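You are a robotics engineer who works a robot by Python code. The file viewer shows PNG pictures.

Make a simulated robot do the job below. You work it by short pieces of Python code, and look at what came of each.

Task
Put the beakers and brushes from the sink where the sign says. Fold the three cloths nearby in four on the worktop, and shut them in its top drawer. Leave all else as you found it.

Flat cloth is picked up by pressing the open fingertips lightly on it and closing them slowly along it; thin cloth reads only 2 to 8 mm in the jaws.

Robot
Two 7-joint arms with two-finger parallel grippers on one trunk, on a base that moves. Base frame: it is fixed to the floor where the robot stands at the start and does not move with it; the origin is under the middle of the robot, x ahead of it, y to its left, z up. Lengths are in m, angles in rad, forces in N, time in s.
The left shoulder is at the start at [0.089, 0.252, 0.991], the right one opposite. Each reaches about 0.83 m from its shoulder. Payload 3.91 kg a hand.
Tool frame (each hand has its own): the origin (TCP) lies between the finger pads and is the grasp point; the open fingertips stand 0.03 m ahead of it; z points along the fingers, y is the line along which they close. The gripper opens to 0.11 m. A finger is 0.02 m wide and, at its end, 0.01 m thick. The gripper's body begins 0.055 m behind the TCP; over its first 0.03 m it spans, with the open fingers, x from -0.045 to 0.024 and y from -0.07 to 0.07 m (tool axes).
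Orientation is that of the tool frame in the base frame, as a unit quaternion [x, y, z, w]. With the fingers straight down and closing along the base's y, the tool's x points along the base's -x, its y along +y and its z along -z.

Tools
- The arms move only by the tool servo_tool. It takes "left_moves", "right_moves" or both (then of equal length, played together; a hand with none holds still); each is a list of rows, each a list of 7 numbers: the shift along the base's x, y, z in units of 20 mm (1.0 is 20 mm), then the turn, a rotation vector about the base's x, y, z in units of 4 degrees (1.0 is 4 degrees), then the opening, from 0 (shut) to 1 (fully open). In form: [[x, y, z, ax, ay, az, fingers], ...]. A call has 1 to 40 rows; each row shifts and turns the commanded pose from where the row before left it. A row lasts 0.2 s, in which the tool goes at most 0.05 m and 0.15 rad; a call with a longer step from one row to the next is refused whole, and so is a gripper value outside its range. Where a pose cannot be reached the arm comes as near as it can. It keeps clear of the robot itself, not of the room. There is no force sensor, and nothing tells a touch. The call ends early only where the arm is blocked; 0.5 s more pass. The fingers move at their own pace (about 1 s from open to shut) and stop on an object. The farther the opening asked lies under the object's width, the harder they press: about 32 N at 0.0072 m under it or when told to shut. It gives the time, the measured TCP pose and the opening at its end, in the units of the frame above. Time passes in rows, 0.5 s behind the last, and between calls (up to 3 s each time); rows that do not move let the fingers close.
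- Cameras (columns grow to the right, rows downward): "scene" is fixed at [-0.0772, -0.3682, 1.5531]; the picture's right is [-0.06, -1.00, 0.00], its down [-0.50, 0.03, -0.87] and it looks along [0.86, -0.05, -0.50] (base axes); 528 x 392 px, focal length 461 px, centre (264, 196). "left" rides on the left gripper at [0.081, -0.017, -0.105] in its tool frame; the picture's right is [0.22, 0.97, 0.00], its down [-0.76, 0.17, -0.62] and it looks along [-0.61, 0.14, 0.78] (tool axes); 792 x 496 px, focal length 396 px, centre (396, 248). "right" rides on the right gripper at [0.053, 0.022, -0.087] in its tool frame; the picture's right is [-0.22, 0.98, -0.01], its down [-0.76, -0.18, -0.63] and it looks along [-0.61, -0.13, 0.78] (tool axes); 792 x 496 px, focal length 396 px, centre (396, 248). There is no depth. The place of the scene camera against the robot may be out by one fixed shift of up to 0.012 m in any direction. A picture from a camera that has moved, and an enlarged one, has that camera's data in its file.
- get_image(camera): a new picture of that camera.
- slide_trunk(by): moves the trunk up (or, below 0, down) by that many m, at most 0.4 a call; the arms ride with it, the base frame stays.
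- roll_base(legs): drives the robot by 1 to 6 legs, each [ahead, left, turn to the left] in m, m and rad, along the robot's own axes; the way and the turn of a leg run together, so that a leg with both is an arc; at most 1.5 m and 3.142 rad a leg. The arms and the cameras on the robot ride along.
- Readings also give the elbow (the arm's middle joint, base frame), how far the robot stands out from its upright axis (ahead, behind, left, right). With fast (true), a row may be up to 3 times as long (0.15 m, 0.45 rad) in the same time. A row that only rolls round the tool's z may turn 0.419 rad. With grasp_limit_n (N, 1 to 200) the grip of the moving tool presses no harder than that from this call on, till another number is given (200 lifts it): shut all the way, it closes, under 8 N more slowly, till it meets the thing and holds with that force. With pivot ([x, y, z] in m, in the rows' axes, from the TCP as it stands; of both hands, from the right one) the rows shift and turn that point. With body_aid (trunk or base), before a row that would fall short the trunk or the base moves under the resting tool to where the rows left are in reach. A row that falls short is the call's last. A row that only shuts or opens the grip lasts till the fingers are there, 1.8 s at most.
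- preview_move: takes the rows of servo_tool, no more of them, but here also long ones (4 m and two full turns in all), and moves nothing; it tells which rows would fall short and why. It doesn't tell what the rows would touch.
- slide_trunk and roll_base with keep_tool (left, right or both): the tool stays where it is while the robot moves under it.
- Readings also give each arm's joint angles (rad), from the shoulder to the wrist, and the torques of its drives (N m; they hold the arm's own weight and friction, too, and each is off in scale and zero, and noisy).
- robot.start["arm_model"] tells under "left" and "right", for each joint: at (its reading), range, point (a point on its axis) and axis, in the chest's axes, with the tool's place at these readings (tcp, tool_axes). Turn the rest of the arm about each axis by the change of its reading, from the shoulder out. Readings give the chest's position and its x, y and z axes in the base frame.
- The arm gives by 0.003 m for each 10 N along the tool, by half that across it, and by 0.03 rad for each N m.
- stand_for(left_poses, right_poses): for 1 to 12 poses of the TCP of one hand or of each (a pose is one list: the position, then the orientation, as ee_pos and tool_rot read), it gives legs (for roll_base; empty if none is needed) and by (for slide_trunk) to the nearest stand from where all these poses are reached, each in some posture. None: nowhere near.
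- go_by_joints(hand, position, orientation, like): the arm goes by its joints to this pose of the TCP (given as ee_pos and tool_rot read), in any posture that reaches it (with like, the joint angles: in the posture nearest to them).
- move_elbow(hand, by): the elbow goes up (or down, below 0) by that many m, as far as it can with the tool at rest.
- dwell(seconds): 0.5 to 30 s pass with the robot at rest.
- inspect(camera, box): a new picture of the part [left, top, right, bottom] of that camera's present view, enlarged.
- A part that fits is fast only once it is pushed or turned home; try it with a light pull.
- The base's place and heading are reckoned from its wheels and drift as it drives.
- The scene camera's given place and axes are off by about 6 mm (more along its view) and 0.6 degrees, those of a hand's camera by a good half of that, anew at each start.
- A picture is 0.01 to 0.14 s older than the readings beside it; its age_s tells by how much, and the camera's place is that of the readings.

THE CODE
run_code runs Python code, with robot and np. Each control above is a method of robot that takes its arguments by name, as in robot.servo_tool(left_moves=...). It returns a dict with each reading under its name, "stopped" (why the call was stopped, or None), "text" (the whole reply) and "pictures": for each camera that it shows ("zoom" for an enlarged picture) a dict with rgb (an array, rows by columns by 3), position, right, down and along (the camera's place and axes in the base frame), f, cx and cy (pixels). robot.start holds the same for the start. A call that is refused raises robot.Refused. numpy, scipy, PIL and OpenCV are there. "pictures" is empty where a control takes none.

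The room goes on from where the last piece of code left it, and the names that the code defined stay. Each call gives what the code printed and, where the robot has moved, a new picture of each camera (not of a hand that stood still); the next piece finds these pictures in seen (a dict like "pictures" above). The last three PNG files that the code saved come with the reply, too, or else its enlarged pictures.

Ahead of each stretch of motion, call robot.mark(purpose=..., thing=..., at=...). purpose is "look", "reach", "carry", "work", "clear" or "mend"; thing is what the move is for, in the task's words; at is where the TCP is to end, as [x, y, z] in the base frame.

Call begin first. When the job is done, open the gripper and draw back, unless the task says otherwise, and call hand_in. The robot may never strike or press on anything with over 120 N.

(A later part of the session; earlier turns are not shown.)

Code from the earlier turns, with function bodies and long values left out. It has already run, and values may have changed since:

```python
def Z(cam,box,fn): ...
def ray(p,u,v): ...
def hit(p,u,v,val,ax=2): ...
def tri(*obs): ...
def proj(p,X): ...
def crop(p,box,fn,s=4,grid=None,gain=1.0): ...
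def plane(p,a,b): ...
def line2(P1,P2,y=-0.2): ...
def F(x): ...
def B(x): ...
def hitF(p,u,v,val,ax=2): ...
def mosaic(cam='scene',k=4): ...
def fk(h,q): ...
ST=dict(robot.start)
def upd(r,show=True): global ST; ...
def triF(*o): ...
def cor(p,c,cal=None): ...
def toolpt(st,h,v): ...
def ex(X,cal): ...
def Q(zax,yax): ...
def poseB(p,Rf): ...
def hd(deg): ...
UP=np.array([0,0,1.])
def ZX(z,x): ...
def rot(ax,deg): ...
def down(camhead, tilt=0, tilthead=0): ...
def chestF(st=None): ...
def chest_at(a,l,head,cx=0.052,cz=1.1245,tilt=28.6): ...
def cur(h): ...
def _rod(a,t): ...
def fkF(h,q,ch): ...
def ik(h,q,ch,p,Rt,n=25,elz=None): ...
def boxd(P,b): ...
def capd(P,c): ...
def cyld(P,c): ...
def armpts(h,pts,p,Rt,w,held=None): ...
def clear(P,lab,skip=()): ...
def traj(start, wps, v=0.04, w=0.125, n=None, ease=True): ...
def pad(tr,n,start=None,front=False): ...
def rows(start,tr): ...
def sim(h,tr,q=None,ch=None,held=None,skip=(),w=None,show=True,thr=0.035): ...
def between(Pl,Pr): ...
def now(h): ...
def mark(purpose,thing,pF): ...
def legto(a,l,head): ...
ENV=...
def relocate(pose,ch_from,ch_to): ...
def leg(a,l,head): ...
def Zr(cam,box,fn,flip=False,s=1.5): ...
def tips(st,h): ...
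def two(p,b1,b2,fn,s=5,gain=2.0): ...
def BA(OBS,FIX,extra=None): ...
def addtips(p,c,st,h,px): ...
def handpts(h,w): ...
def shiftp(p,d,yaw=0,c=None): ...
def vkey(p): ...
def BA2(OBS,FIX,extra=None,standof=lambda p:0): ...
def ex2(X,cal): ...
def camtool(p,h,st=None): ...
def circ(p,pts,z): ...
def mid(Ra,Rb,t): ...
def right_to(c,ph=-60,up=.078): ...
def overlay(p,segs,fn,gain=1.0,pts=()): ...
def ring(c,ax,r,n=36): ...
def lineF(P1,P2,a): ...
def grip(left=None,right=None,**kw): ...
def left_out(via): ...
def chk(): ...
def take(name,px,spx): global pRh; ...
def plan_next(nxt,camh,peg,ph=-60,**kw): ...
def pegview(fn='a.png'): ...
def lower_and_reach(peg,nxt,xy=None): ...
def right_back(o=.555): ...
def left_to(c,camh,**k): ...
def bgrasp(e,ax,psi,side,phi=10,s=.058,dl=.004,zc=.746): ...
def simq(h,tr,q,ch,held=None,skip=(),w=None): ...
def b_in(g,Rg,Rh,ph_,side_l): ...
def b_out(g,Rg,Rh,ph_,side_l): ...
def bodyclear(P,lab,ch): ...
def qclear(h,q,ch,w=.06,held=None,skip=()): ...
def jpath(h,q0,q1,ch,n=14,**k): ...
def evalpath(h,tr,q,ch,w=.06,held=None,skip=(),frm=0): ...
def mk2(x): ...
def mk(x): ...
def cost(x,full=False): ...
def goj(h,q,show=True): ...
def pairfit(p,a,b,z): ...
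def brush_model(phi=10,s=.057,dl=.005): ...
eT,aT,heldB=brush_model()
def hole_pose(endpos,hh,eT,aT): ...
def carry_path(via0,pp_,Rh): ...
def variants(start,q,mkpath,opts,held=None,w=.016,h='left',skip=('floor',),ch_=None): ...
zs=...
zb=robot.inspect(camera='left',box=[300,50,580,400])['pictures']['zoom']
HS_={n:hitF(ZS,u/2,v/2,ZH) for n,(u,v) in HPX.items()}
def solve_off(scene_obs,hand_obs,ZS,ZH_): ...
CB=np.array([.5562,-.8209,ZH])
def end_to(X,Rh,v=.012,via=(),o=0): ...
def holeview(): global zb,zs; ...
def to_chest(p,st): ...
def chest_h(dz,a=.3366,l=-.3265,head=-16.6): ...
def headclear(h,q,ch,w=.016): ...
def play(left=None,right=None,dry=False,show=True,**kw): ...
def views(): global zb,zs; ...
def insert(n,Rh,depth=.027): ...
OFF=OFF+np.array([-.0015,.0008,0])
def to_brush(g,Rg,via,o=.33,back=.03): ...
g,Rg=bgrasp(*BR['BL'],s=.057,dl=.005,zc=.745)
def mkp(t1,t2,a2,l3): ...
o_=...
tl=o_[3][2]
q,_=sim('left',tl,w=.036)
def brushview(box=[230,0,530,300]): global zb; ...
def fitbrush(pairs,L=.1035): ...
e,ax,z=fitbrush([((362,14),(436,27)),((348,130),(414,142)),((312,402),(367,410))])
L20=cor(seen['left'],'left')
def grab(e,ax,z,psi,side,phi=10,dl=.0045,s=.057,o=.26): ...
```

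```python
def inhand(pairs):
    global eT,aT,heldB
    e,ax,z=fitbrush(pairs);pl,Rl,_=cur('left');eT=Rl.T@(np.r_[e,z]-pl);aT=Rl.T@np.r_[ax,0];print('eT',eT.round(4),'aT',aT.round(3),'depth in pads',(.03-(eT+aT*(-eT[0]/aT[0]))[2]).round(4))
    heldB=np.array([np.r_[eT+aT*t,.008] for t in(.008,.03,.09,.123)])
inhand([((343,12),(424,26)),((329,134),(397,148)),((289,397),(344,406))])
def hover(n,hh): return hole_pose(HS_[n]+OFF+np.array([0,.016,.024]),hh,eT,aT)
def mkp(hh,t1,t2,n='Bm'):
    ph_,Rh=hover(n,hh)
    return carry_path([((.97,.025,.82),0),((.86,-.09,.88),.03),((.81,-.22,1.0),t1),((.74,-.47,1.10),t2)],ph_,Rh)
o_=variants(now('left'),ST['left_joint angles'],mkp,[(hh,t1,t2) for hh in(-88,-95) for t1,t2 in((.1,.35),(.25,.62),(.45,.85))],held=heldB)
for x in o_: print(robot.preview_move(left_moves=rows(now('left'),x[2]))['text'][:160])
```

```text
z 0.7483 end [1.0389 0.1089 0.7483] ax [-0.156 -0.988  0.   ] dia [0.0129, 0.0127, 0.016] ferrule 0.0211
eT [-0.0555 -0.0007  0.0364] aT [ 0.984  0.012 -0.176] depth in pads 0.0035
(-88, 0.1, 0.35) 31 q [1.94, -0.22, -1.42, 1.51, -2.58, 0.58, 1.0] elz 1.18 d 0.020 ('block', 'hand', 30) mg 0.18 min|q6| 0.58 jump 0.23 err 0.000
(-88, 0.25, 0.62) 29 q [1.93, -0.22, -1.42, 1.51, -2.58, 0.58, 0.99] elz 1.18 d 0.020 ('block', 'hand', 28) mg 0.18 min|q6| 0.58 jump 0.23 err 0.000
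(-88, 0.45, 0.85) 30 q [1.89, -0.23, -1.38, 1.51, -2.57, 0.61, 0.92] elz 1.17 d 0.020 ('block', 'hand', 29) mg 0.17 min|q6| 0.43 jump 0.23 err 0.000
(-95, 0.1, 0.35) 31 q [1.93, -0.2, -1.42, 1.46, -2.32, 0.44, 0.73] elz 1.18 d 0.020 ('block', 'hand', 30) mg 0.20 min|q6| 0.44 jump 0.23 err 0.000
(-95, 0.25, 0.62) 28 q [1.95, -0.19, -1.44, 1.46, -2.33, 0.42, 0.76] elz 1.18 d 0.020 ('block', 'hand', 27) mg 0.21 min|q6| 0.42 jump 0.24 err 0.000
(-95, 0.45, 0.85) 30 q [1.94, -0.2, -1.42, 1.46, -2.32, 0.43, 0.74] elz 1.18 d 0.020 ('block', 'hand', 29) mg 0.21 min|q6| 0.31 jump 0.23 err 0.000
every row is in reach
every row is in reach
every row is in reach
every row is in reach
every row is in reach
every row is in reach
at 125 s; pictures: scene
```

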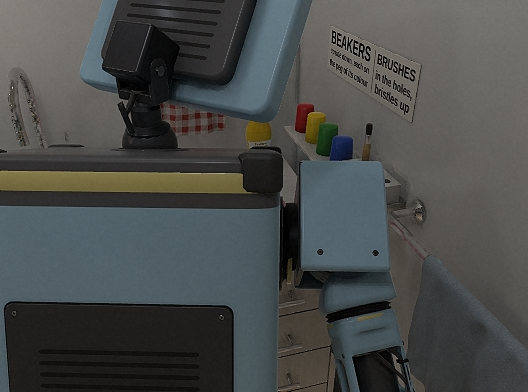

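```python
eT[1]=0;aT[1]=0;aT/=np.linalg.norm(aT);HH=-92
o_=variants(now('left'),ST['left_joint angles'],mkp,[(HH,.25,.62)],held=heldB);tl=o_[0][2];Rh=hover('Bm',HH)[1]
full=tl+traj(tl[-1],[(HS_['Bm']+OFF+UP*.008-Rh@eT,Rh,0),(HS_['Bm']+OFF-UP*.027-Rh@eT,Rh,0)],v=.02)
if 'every' in play(full,dry=True):
    mark('carry','brush',full[-1][0]);r=play(tl);views()
```

```text
(-92, 0.25, 0.62) 29 q [1.94, -0.2, -1.42, 1.49, -2.46, 0.49, 0.86] elz 1.18 d 0.020 ('block', 'hand', 28) mg 0.20 min|q6| 0.49 jump 0.23 err 0.000
preview 34 every row is in reach
t 131.6 stopped None
left F [ 0.6368 -0.7592  1.1898] z [-0.03 -0.98 -0.18] y [-1.    0.03  0.  ] open 0.0147 q [1.92, -0.21, -1.41, 1.48, -2.45, 0.51, 0.84] elb [ 0.73 -0.28  1.18]
right F [ 0.2589 -0.5968  0.5303] z [-0.13  0.08 -0.99] y [-0.91  0.38  0.15] open 0.0611 q [-0.47, 0.21, -0.09, 1.71, 0.16, -0.99, -1.36] elb [ 0.08 -0.58  0.95]
base F [ 0.3366 -0.3265] -16.6 chest [ 0.3659 -0.3327  1.19  ] tilt 21.9 out [0.45, 0.28, 0.32, 0.39] [-0.44, 0.074]
 miss left [ 1.7  0.2 -1.6] 0.3
scene pred [[387.8, 470.2], [427.1, 151.5]] hand pred {'Bf': [-96.7, 278.5], 'Bm': [257.7, 317.5], 'Bn': [589.4, 355.3], 'Ff': [-194.6, 656.2], 'Fm': [228.6, 685.3], 'Fn': [620.1, 714.8]} [261.3 312.8]
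end rel. holes {'Bm': [1.8, 16.4, 22.3], 'Fm': [1.7, -33.7, 22.3]}
at 132 s; pictures: scene, left, a.png, c.png
```

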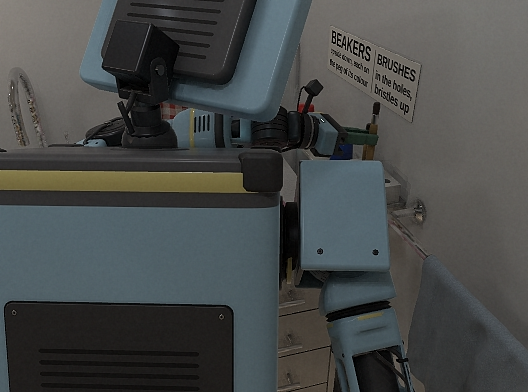

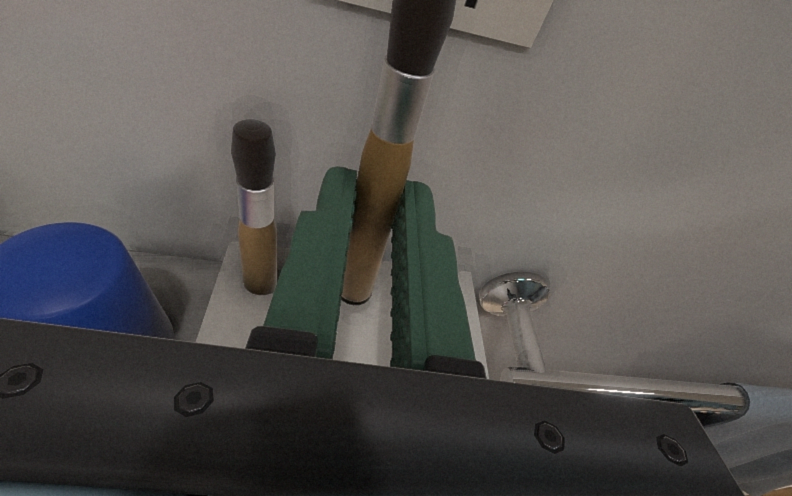

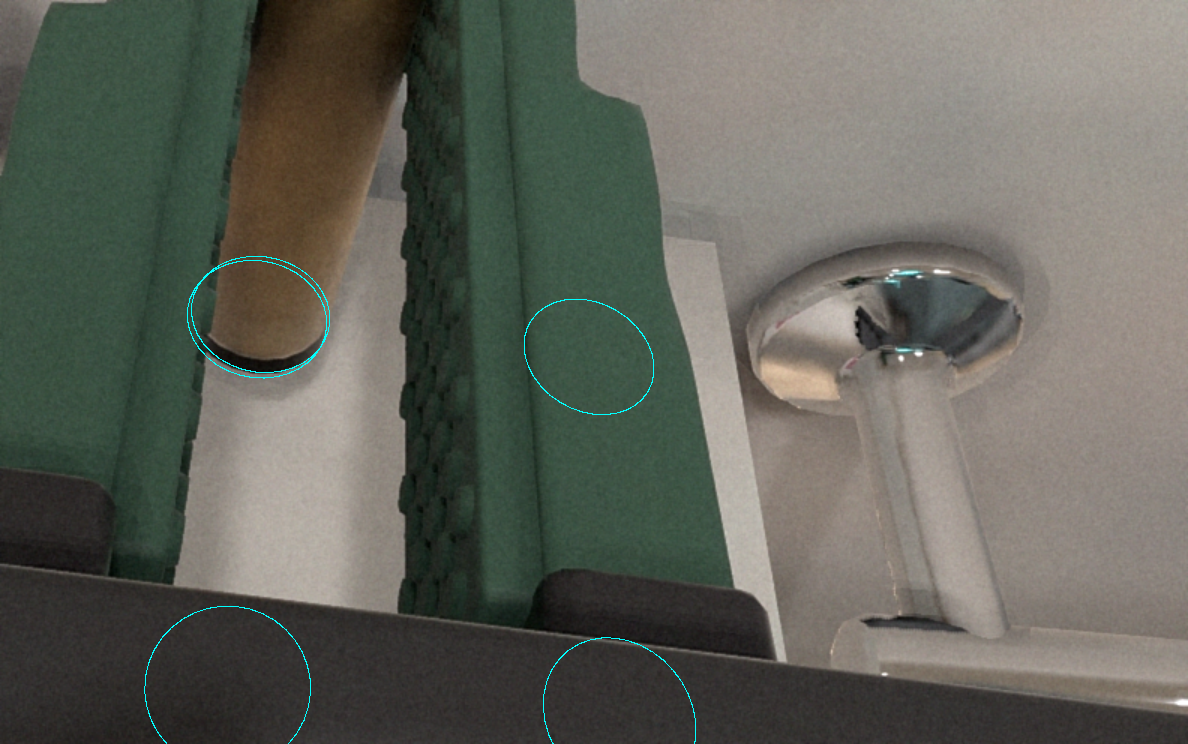

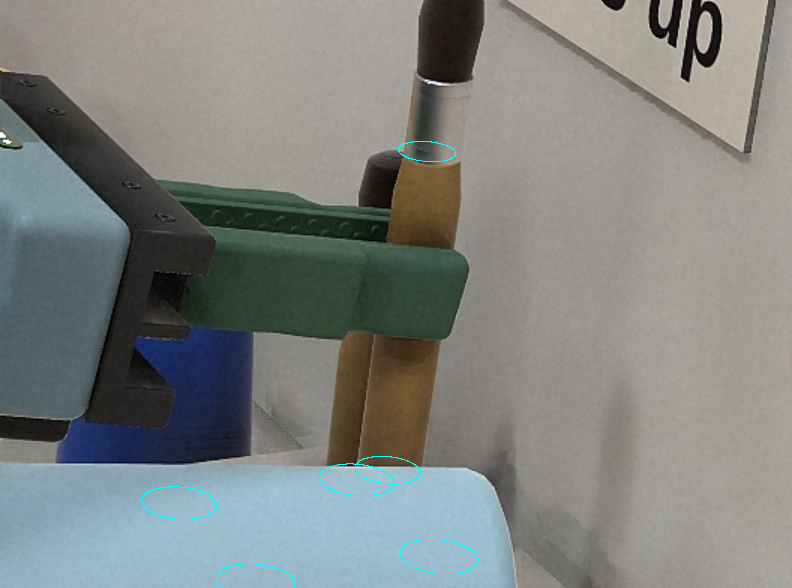

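```python
def reoff(sj,hand):
    global OFF
    pl,Rl,_=cur('left');pts=dict(HS_);pts['CB']=CB
    d,f_=solve_off([(pl+Rl@(eT+aT*t),np.array(px)/1.5) for t,px in sj],[(pts[n],np.array(px)/1.5) for n,px in hand.items()],cor(zs,'scene'),cor(zb,'left'))
    print('OFF',OFF.round(4),'->',d.round(4),f_);assert np.linalg.norm(d-OFF)<.008;OFF=d
reoff([(.0865,(432,157))],{'CB':(716,241),'Bm':(259,313)})
OFF=OFF+[-.001,0,0]
r=insert('Bm',Rh);views()
```

```text
OFF [ 0.0097 -0.0024 -0.0026] -> [ 0.0103 -0.0016 -0.0012] [-0.6  0.3  0.3  0.7 -0.6  0.3  0.5 -0.1 -0.1]
left 10 rows err 0.0001 q [1.8, -0.25, -1.45, 1.42, -2.56, 0.46, 0.83] elb [ 0.72 -0.29  1.14] margin j2 0.15 {'wallR': (0.024, 'hand', 2), 'block': (0.017, 'hand', 9), 'brush_Bf': (0.019, 'hand', 0)}
preview 10 every row is in reach
t 133.8 stopped None
left F [ 0.6346 -0.7745  1.141 ] z [-0.03 -0.98 -0.17] y [-1.    0.03 -0.01] open 0.0147 q [1.78, -0.25, -1.44, 1.42, -2.57, 0.47, 0.81] elb [ 0.72 -0.29  1.13]
right F [ 0.259  -0.5967  0.5303] z [-0.13  0.08 -0.99] y [-0.91  0.38  0.15] open 0.0611 q [-0.47, 0.21, -0.09, 1.71, 0.16, -0.99, -1.36] elb [ 0.08 -0.58  0.94]
base F [ 0.3366 -0.3265] -16.6 chest [ 0.3661 -0.3329  1.1898] tilt 21.9 out [0.45, 0.28, 0.32, 0.39] [-0.44, 0.074]
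 miss left [-0.1  0.2 -0.8] 0.46
[16.09, -1.97, 8.07, 2.05, -0.25, -1.03, -0.34]
scene pred [[427.5, 642.7], [466.8, 342.2]] hand pred {'Bf': [-209.5, 116.6], 'Bm': [268.3, 174.0], 'Bn': [705.7, 228.0], 'Ff': [-381.9, 615.8], 'Fm': [231.7, 657.1], 'Fn': [780.3, 697.5]} [237.4 311.7]
end rel. holes {'Bm': [0.3, 0.0, -27.8]}
at 134 s; pictures: scene, left, a.png, c.png
```

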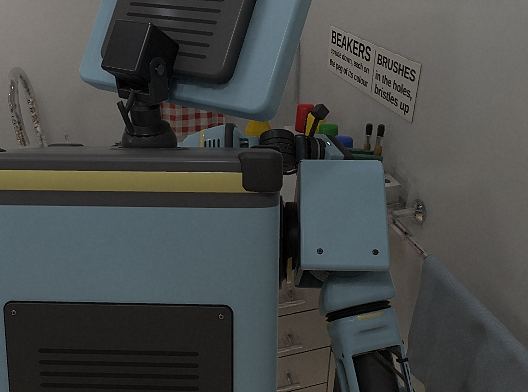

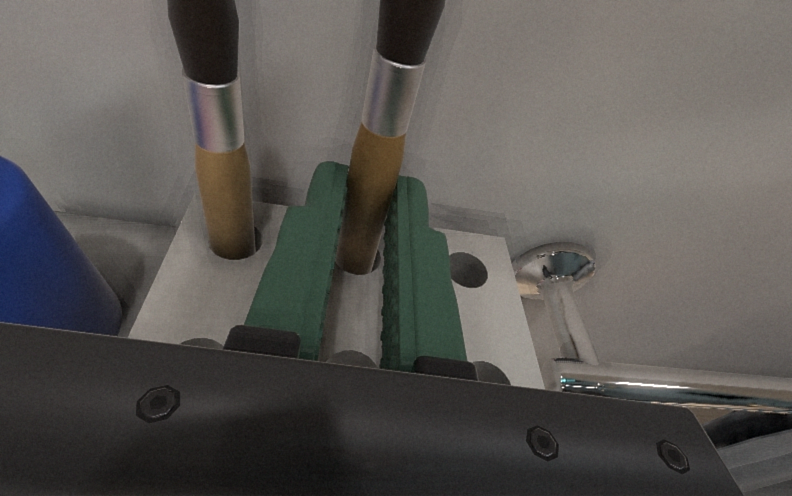

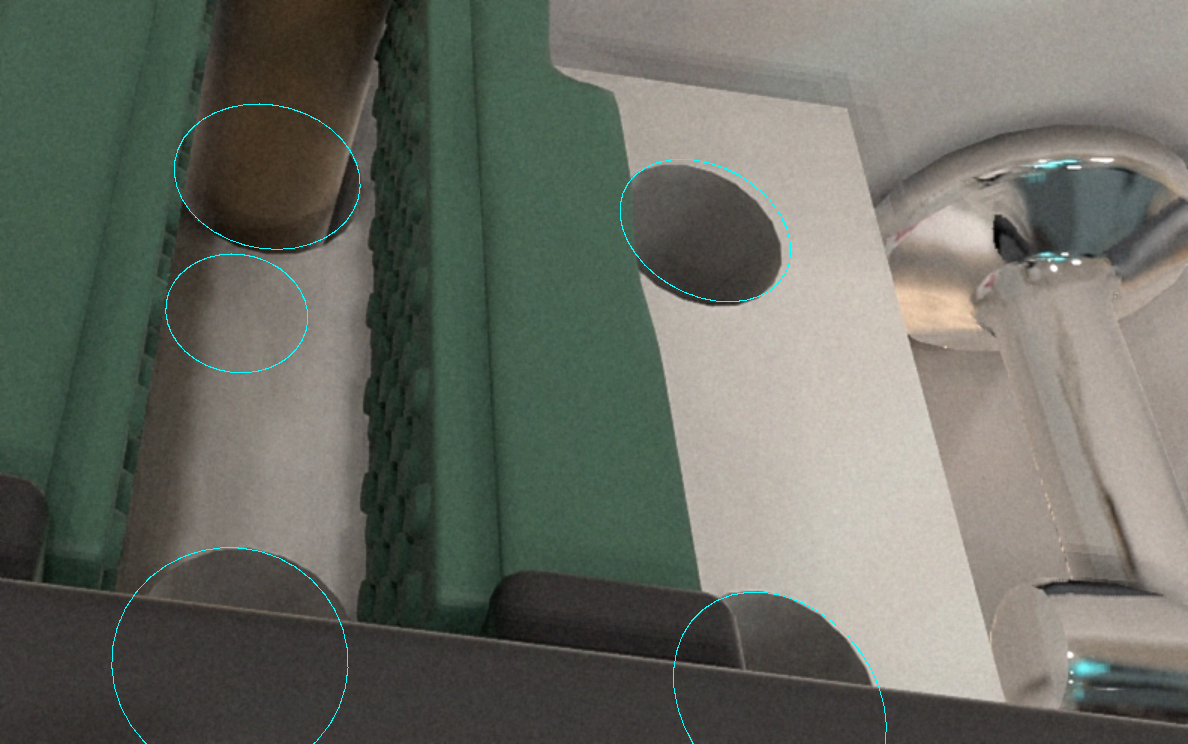

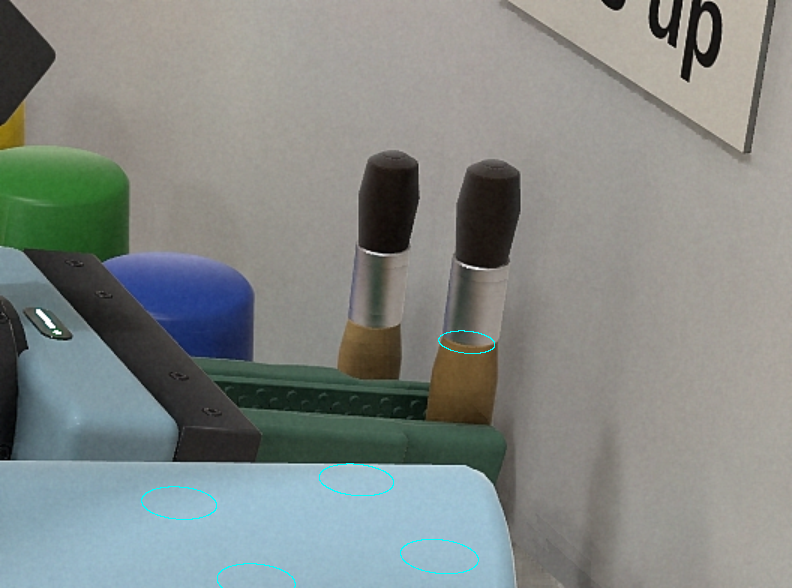

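```python
mark('clear','brush',cur('left')[0]);r=grip(.27,show=False)
ENV['brush_Bm']=('y',list((HS_['Bm']+OFF)[:2])+[.009,1.1,1.2])
ENV['backtop']=('b',[1.09,1.23,-.765,.25,0,.914]);ENV['righttop']=('b',[.6,1.23,-.765,-.258,0,.914])
g,Rg=bgrasp([1.045,-.077],[0,-1],14,[-1,0],phi=3,s=.057,dl=.0035,zc=.747)
def to_brush(g,Rg,via,o=.3,back=.028):
    p0,Rh_,o0=now('left')
    return [(p0-Rh_[:,2]*.075+UP*.005,Rh_,o0)]+[(np.array(v),mid(Rh_,Rg,t),o) for v,t in via]+[(g-Rg[:,2]*back,Rg,o)]
def mkp(t1,t2,a3,z4): return to_brush(g,Rg,[((.76,-.45,1.10),t1),((.81,-.2,1.01),t2),((a3,-.125,.87),.98),((.96,-.13,z4),1)])
o_=variants(now('left'),ST['left_joint angles'],mkp,[(t1,t2,a3,z4) for t1,t2 in((.35,.75),(.55,.9)) for a3,z4 in((.86,.81),(.88,.805))],w=.033)
tl=o_[2][2];q,_=sim('left',tl,w=.033);sim('left',traj(tl[-1],[(g,Rg,.25)]),q=q,skip=('floor',));t_=play(tl,dry=True)
```

```text
(0.35, 0.75, 0.86, 0.81) 27 q [1.83, 0.7, -2.03, 1.16, -1.69, 0.91, -0.68] elz 1.14 d 0.009 ('righttop', 'hand', 26) mg 0.21 min|q6| 0.51 jump 0.20 err 0.000
(0.35, 0.75, 0.88, 0.805) 27 q [1.83, 0.7, -2.03, 1.16, -1.7, 0.91, -0.68] elz 1.14 d 0.009 ('righttop', 'hand', 26) mg 0.21 min|q6| 0.51 jump 0.19 err 0.000
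(0.55, 0.9, 0.86, 0.81) 27 q [1.83, 0.7, -2.03, 1.16, -1.69, 0.91, -0.68] elz 1.14 d 0.009 ('righttop', 'hand', 26) mg 0.21 min|q6| 0.51 jump 0.20 err 0.000
(0.55, 0.9, 0.88, 0.805) 27 q [1.83, 0.7, -2.03, 1.16, -1.69, 0.91, -0.68] elz 1.14 d 0.009 ('righttop', 'hand', 26) mg 0.21 min|q6| 0.51 jump 0.19 err 0.000
left 27 rows err 0.0000 q [1.83, 0.7, -2.03, 1.16, -1.69, 0.91, -0.68] elb [0.77 0.01 1.14] margin j2 0.21 {'backtop': (0.017, 'hand', 26), 'righttop': (0.009, 'hand', 26), 'floor': (0.028, 'hand', 26), 'block': (0.023, 'hand', 0), 'tap1': (0.014, 'fore', 26), 'brush_Bf': (0.018, 'hand', 0), 'brush_Bm': (0.013, 'hand', 0)}
left 3 rows err 0.0000 q [1.77, 0.65, -2.02, 1.05, -1.67, 0.86, -0.73] elb [ 0.77 -0.    1.12] margin j3 0.53 {'backtop': (0.01, 'hand', 2), 'righttop': (0.01, 'hand', 0), 'tap1': (0.018, 'fore', 0)}
preview 27 every row is in reach
at 135 s; pictures: scene, left
```

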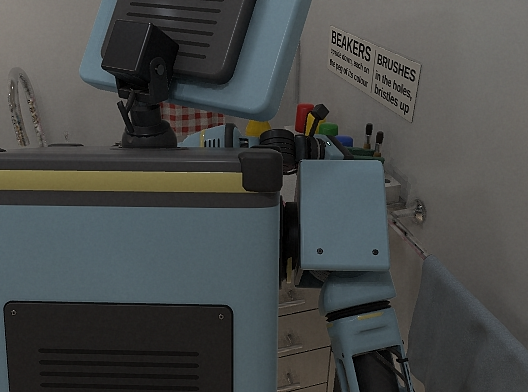

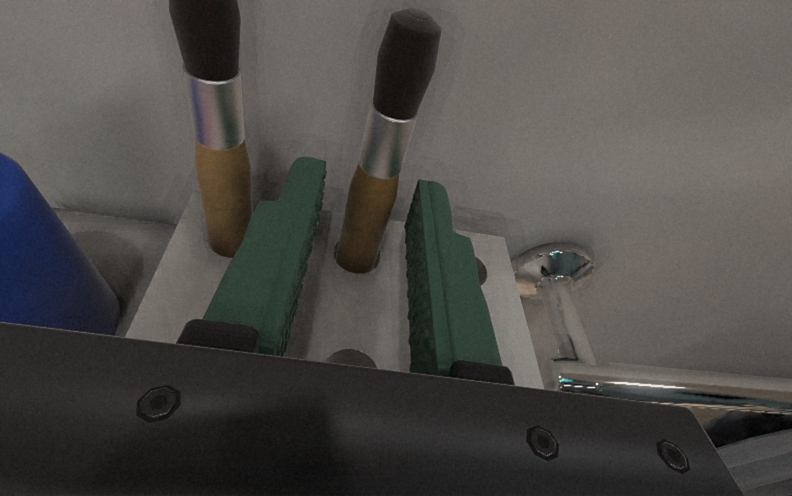

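```python
g,Rg=bgrasp([1.045,-.077],[0,-1],14,[-1,0],phi=0,s=.054,dl=.0035,zc=.747)
def mkp(t1,t2,a3,z4): return to_brush(g,Rg,[((.76,-.45,1.10),t1),((.81,-.2,1.01),t2),((a3,-.122,.87),.98),((.96,-.125,z4),1)],back=.024)
tl=traj(now('left'),mkp(.5,.87,.86,.808));q,_=sim('left',tl,w=.033);sim('left',traj(tl[-1],[(g,Rg,.25)]),q=q,skip=('floor',))
if 'every' in play(tl,dry=True):
    mark('reach','brush',g);r=play(tl);brushview()
```

```text
left 27 rows err 0.0000 q [1.82, 0.73, -2.02, 1.16, -1.65, 0.86, -0.74] elb [0.77 0.02 1.13] margin j2 0.21 {'backtop': (0.016, 'hand', 26), 'righttop': (0.021, 'hand', 26), 'floor': (0.025, 'hand', 26), 'block': (0.023, 'hand', 0), 'tap1': (0.016, 'fore', 26), 'brush_Bf': (0.018, 'hand', 0), 'brush_Bm': (0.013, 'hand', 0)}
left 2 rows err 0.0000 q [1.76, 0.68, -2.01, 1.06, -1.62, 0.83, -0.79] elb [0.77 0.01 1.12] margin j3 0.55 {'backtop': (0.01, 'hand', 1), 'righttop': (0.021, 'hand', 0), 'tap1': (0.024, 'fore', 0)}
preview 27 every row is in reach
t 140.5 stopped None
left F [ 1.0322 -0.1317  0.7959] z [ 0.24  0.   -0.97] y [-0.97  0.   -0.24] open 0.033 q [1.81, 0.73, -2.0, 1.17, -1.67, 0.88, -0.74] elb [0.76 0.02 1.13]
right F [ 0.259  -0.5967  0.5303] z [-0.13  0.08 -0.99] y [-0.91  0.38  0.15] open 0.0611 q [-0.47, 0.21, -0.09, 1.71, 0.16, -0.99, -1.36] elb [ 0.08 -0.58  0.94]
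base F [ 0.3366 -0.3265] -16.6 chest [ 0.3668 -0.3329  1.1884] tilt 22.1 out [0.66, 0.28, 0.53, 0.39] [-0.44, 0.074]
 miss left [-0.6 -0.7 -0.1] 0.31
at 140 s; pictures: scene, left, a.png
```

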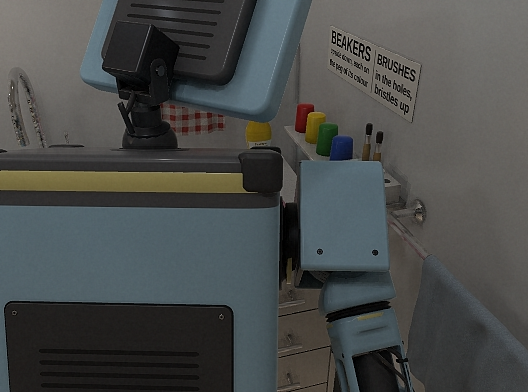

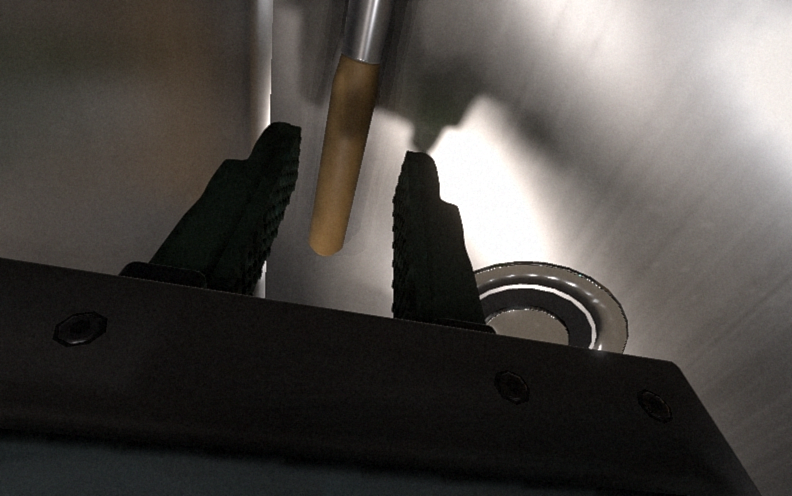

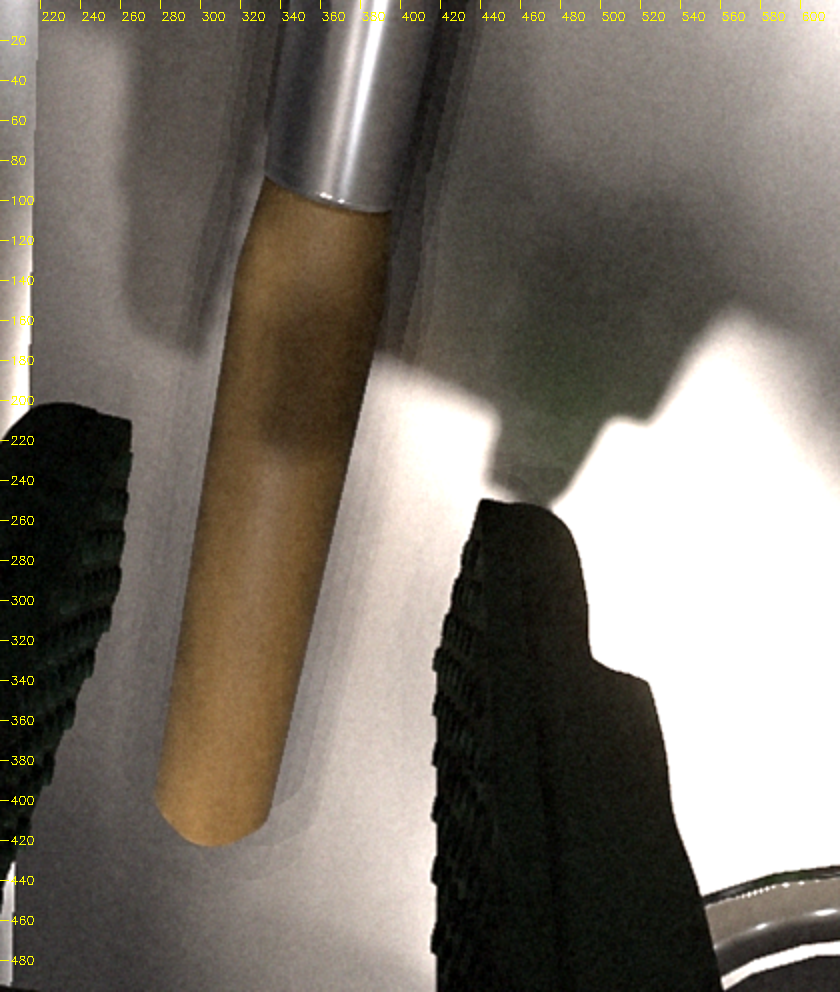

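```python
e,ax,z=fitbrush([((332,88),(396,104)),((277,399),(334,410))],L=.0824)
L21=cor(seen['left'],'left');print('back floor edge',[hitF(L21,u,v,z-.008)[:2].tolist() for u,v in((273,0),(271,110),(266,280))])
assert abs(z-.747)<.005 and abs(e[0]-1.046)<.008
r=grab(e,ax,z,14,[-1,0],phi=0,dl=.004,s=.055,o=.24)
```

```text
z 0.7464 end [ 1.0503 -0.0747  0.7464] ax [-0.038 -0.999  0.   ] dia [0.013, 0.0159] ferrule 0.0824
back floor edge [[1.0826, -0.1682], [1.0823, -0.1297], [1.0828, -0.0338]]
left 6 rows err 0.0000 q [1.75, 0.69, -1.98, 1.04, -1.62, 0.83, -0.85] elb [0.77 0.01 1.11] margin j3 0.57 {'backtop': (0.006, 'hand', 3), 'righttop': (0.022, 'hand', 0), 'floor': (0.001, 'hand', 3), 'tap1': (0.021, 'fore', 0)}
t 142.6 stopped None
left F [ 1.0418 -0.1298  0.7735] z [ 0.24 -0.01 -0.97] y [-0.97  0.03 -0.24] open 0.0147 q [1.75, 0.68, -1.97, 1.04, -1.62, 0.84, -0.85] elb [0.77 0.01 1.11]
right F [ 0.2589 -0.5968  0.5303] z [-0.13  0.08 -0.99] y [-0.91  0.38  0.15] open 0.0611 q [-0.47, 0.21, -0.09, 1.71, 0.16, -0.99, -1.36] elb [ 0.08 -0.58  0.94]
base F [ 0.3366 -0.3265] -16.6 chest [ 0.3664 -0.3331  1.1884] tilt 22.1 out [0.67, 0.28, 0.51, 0.39] [-0.44, 0.074]
 miss left [-0.2 -0.4  1.8] 0.45
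[18.35, 1.45, 4.86, -0.86, -0.17, -0.66, -0.42]
at 143 s; pictures: scene, left, a.png
```

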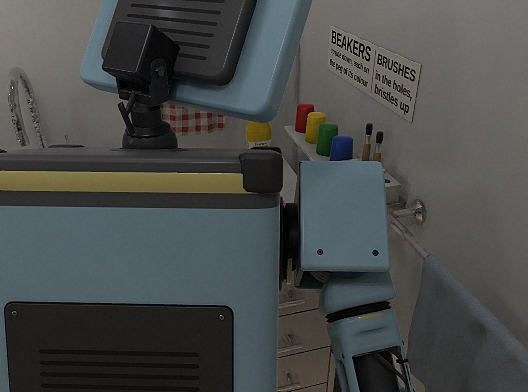

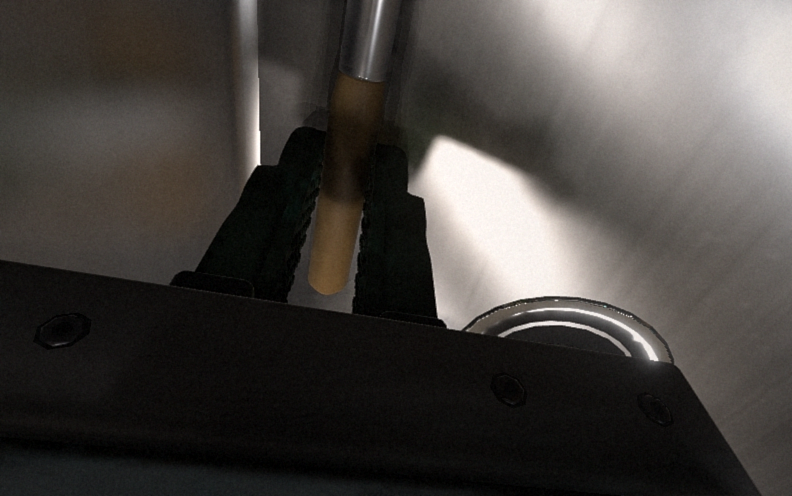

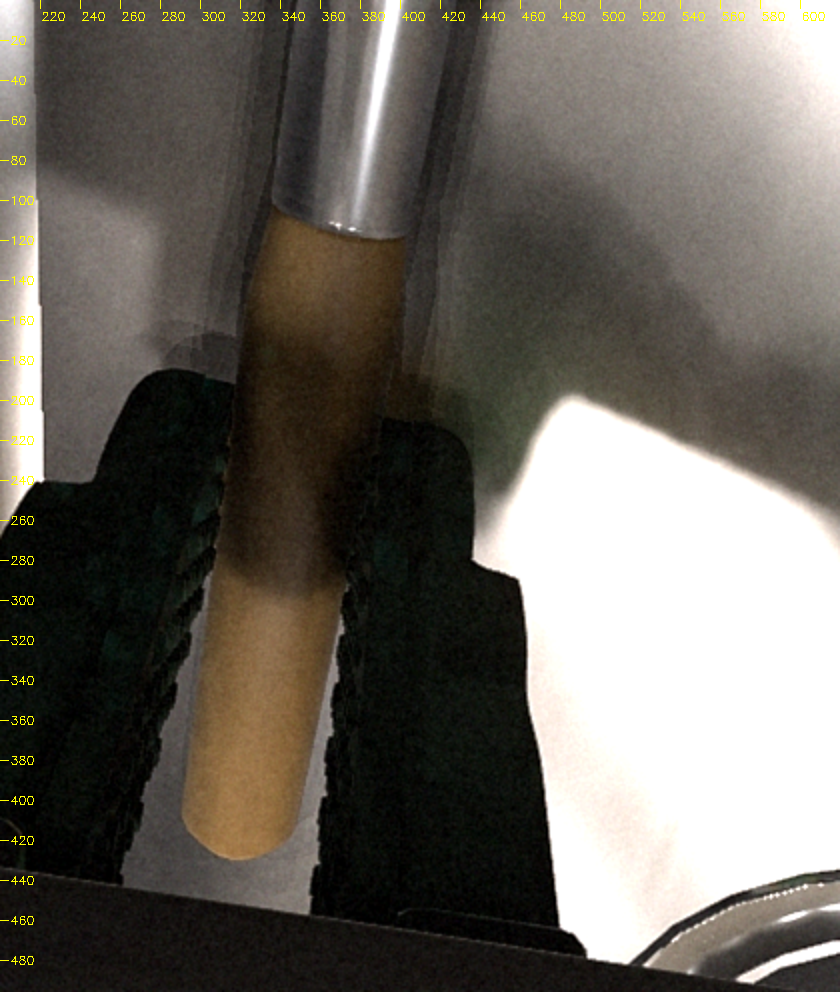

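```python
def inhand(pairs,L=.1035):
    global eT,aT,heldB
    e,ax,z=fitbrush(pairs,L);pl,Rl,_=cur('left');eT=Rl.T@(np.r_[e,z]-pl);aT=Rl.T@np.r_[ax,0];print('eT',eT.round(4),'aT',aT.round(3),'depth in pads',(.03-(eT+aT*(-eT[0]/aT[0]))[2]).round(4))
    eT[1]=0;aT[1]=0;aT/=np.linalg.norm(aT);heldB=np.array([np.r_[eT+aT*t,.008] for t in(.008,.03,.09,.123)])
inhand([((336,101),(403,118)),((291,408),(348,417))],.0824)
def hover(n,hh): return hole_pose(HS_[n]+OFF+np.array([0,.016,.02]),hh,eT,aT)
def mkp(hh,t1,t2,n='Ff'):
    ph_,Rh=hover(n,hh);p0,Rg,_=now('left')
    return [(p0-Rg[:,2]*.02,Rg,0),(np.array([.96,-.125,.808]),Rg,0),(np.array([.86,-.122,.875]),mid(Rg,Rh,.02),0),(np.array([.81,-.21,1.01]),mid(Rg,Rh,t1),0),(np.array([.74,-.47,1.11]),mid(Rg,Rh,t2),0),(ph_-Rh[:,2]*.06+UP*.005,Rh,0),(ph_,Rh,0)]
o_=variants(now('left'),ST['left_joint angles'],mkp,[(hh,t1,t2) for hh in(-86,-95) for t1,t2 in((.12,.45),(.25,.65))],held=heldB)
for x in o_: print(robot.preview_move(left_moves=rows(now('left'),x[2]))['text'][:160])
```

```text
z 0.7474 end [ 1.0501 -0.0744  0.7474] ax [-0.036 -0.999  0.   ] dia [0.013, 0.0159] ferrule 0.0824
eT [-0.0556 -0.0001  0.027 ] aT [ 1.     0.001 -0.003] depth in pads 0.0032
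(-86, 0.12, 0.45) 28 q [1.56, -0.09, -1.19, 1.69, -2.75, 0.6, 0.71] elz 1.06 d 0.018 ('block', 'hand', 27) mg 0.11 min|q6| 0.60 jump 0.31 err 0.000
(-86, 0.25, 0.65) 26 q [1.61, -0.08, -1.23, 1.69, -2.78, 0.58, 0.8] elz 1.08 d 0.018 ('block', 'hand', 25) mg 0.08 min|q6| 0.58 jump 0.23 err 0.000
(-95, 0.12, 0.45) 28 q [1.75, -0.01, -1.34, 1.62, -2.52, 0.32, 0.72] elz 1.12 d 0.018 ('block', 'hand', 27) mg 0.23 min|q6| 0.32 jump 0.24 err 0.000
(-95, 0.25, 0.65) 26 q [1.75, -0.01, -1.35, 1.62, -2.53, 0.32, 0.73] elz 1.12 d 0.018 ('block', 'hand', 25) mg 0.22 min|q6| 0.32 jump 0.23 err 0.000
every row is in reach
every row is in reach
every row is in reach
every row is in reach
at 143 s; pictures: scene
```

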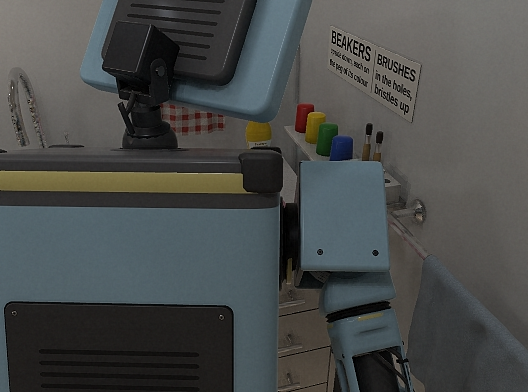

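```python
import inspect as I
HH=-93
tl=traj(now('left'),mkp(HH,.25,.65)); Rh=hover('Ff',HH)[1]
heldB=np.array([np.r_[eT+aT*t,.008] for t in(.008,.03,.09,.123)])
sim('left',tl,held=heldB,w=.016,skip=('floor',))
if 'every' in play(tl,dry=True):
    mark('carry','brush',tl[-1][0]); r=play(tl); print(ST['left_joint angles']); views()
```

```text
left 26 rows err 0.0001 q [1.74, -0.02, -1.34, 1.64, -2.63, 0.37, 0.81] elb [ 0.76 -0.22  1.12] margin j4 0.21 {'backtop': (0.011, 'hand', 0), 'righttop': (0.022, 'hand', 0), 'block': (0.018, 'hand', 25), 'tap1': (0.019, 'fore', 0)}
preview 26 every row is in reach
t 148.1 stopped None
left F [ 0.6812 -0.7076  1.1826] z [-0.05 -1.   -0.  ] y [-1.    0.05 -0.01] open 0.0147 q [1.68, -0.03, -1.28, 1.64, -2.58, 0.4, 0.7] elb [ 0.75 -0.23  1.1 ]
right F [ 0.259  -0.5967  0.5303] z [-0.13  0.08 -0.99] y [-0.91  0.38  0.15] open 0.0611 q [-0.47, 0.21, -0.09, 1.71, 0.16, -0.99, -1.36] elb [ 0.08 -0.58  0.94]
base F [ 0.3366 -0.3265] -16.6 chest [ 0.3667 -0.333   1.1886] tilt 22.1 out [0.48, 0.28, 0.31, 0.39] [-0.44, 0.074]
 miss left [-0.1 -0.1 -0.9] 0.5
[1.679, -0.033, -1.283, 1.641, -2.581, 0.401, 0.695]
scene pred [[128.5, 431.4], [154.2, 121.2]] hand pred {'Bf': [209.6, 172.3], 'Bm': [509.0, 206.5], 'Bn': [790.6, 239.4], 'Ff': [191.2, 435.1], 'Fm': [548.2, 464.4], 'Fn': [880.3, 493.4]} [202.9 415.1]
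end rel. holes {'Ff': [0.4, 15.7, 19.2]}
at 148 s; pictures: scene, left, a.png, c.png
```

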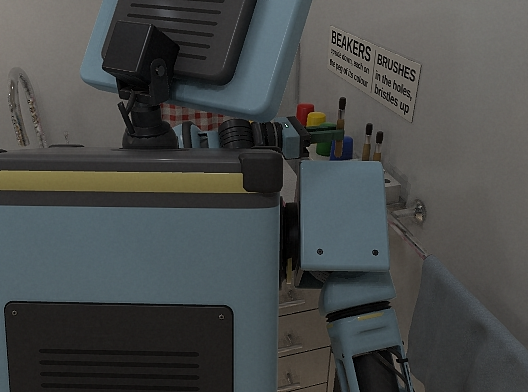

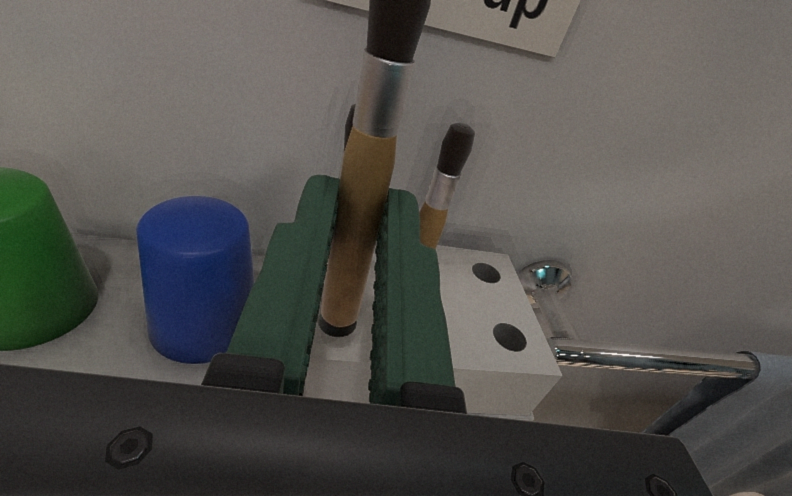

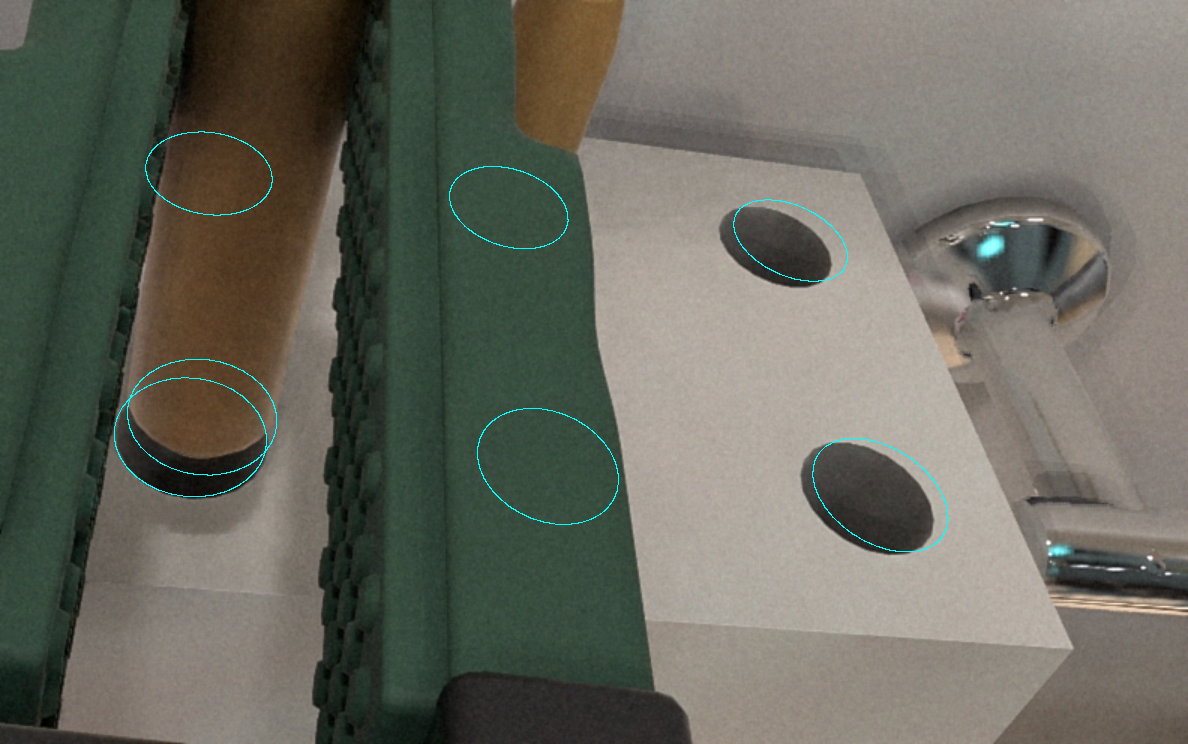

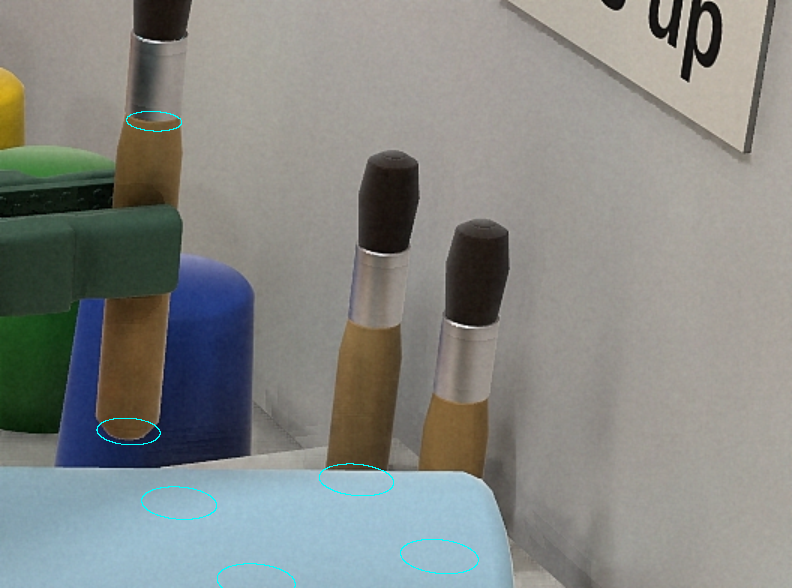

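```python
print(1.5*proj(cor(zb,'left'),B(CB+OFF)))
reoff([(.0865,(153,121))],{'Bn':(775,247),'Fn':(868,498),'Ff':(191,437)})
views()
```

```text
[878.53729958 167.18743191]
OFF [ 0.0093 -0.0016 -0.0012] -> [ 0.0102 -0.0021 -0.0022] [ 0.3 -0.8  1.  -0.8  0.3 -0.5 -1.  -0.1  0.5 -0.1 -0.1]
scene pred [[128.3, 429.6], [154.0, 118.8]] hand pred {'Bf': [203.0, 174.2], 'Bm': [501.6, 208.2], 'Bn': [782.5, 241.0], 'Ff': [183.4, 436.3], 'Fm': [539.3, 465.4], 'Fn': [870.3, 494.2]} [202.9 415.1]
end rel. holes {'Ff': [-0.5, 16.3, 20.2]}
at 148 s; pictures: a.png, c.png
```

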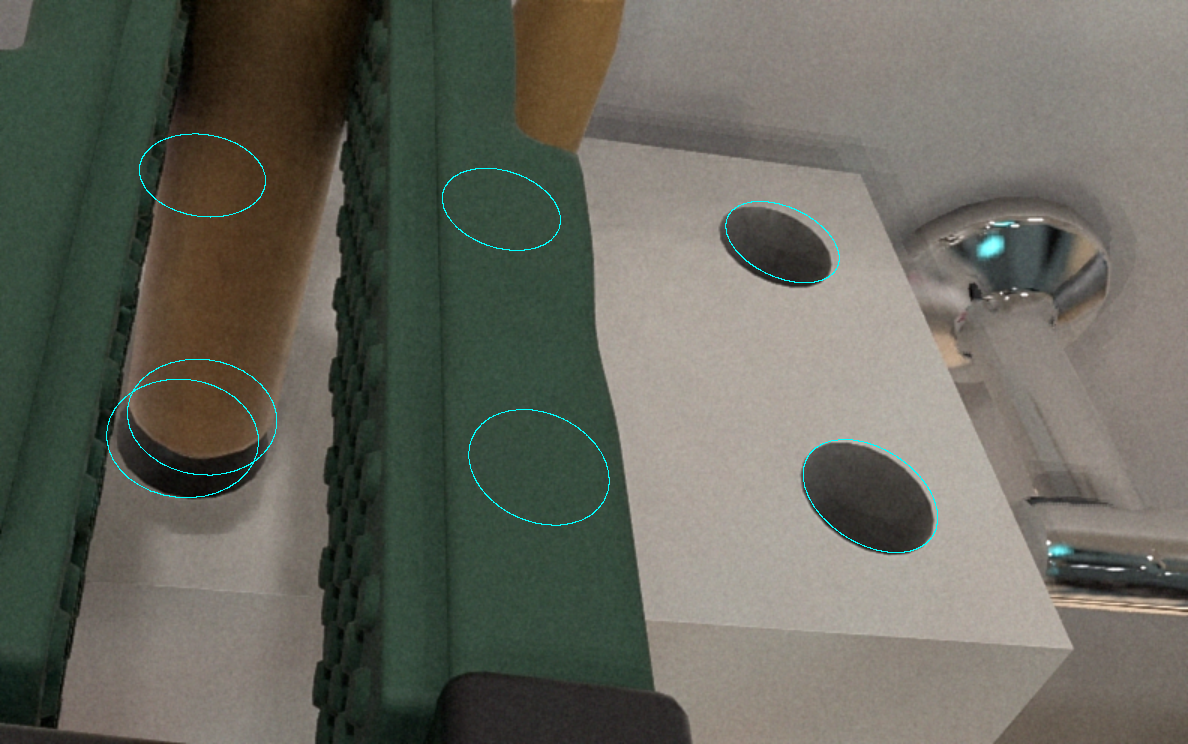

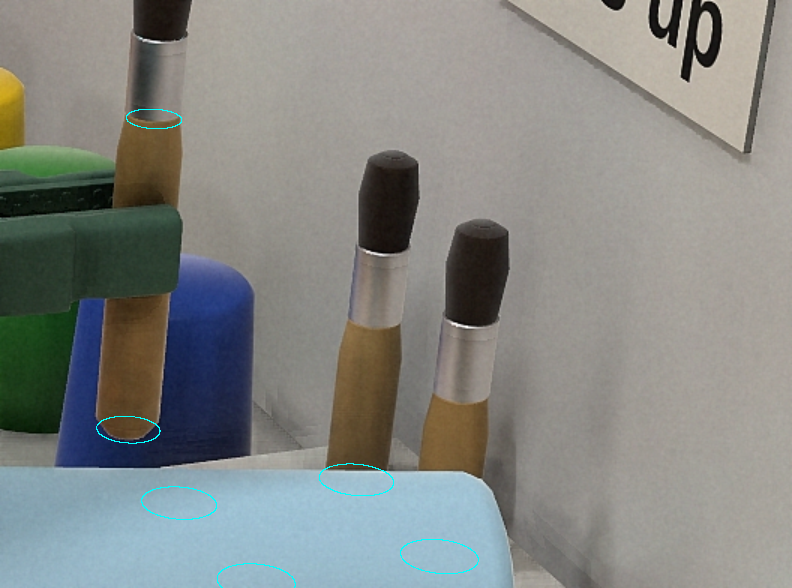

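```python
OFF=np.array([0.0094,-0.002,-0.0018])
r=insert('Ff',Rh); views()
```

```text
left 10 rows err 0.0001 q [1.6, -0.07, -1.33, 1.56, -2.63, 0.32, 0.66] elb [ 0.74 -0.24  1.07] margin j5 0.23 {'block': (0.016, 'hand', 9), 'peg_blue': (0.022, 'hand', 6)}
preview 10 every row is in reach
t 150.5 stopped None
left F [ 0.6812 -0.7235  1.1364] z [-0.05 -1.   -0.  ] y [-1.    0.05  0.  ] open 0.0147 q [1.55, -0.08, -1.28, 1.56, -2.54, 0.35, 0.52] elb [ 0.73 -0.24  1.06]
right F [ 0.2587 -0.5968  0.5303] z [-0.13  0.08 -0.99] y [-0.91  0.38  0.15] open 0.0611 q [-0.47, 0.21, -0.09, 1.71, 0.16, -0.99, -1.36] elb [ 0.08 -0.58  0.94]
base F [ 0.3366 -0.3265] -16.6 chest [ 0.366  -0.3329  1.189 ] tilt 22.0 out [0.48, 0.28, 0.31, 0.39] [-0.44, 0.074]
 miss left [-0.2  0.4  0.5] 0.26
[16.61, -3.22, 7.25, 2.9, -0.32, -0.97, -0.34]
scene pred [[170.6, 584.7], [197.5, 288.1]] hand pred {'Bf': [219.9, -39.1], 'Bm': [583.3, 12.0], 'Bn': [917.4, 60.0], 'Ff': [205.0, 247.8], 'Fm': [656.2, 294.3], 'Fn': [1063.0, 338.1]} [180.7 411.3]
end rel. holes {'Ff': [-0.5, 0.5, -26.5]}
at 151 s; pictures: scene, left, a.png, c.png
```

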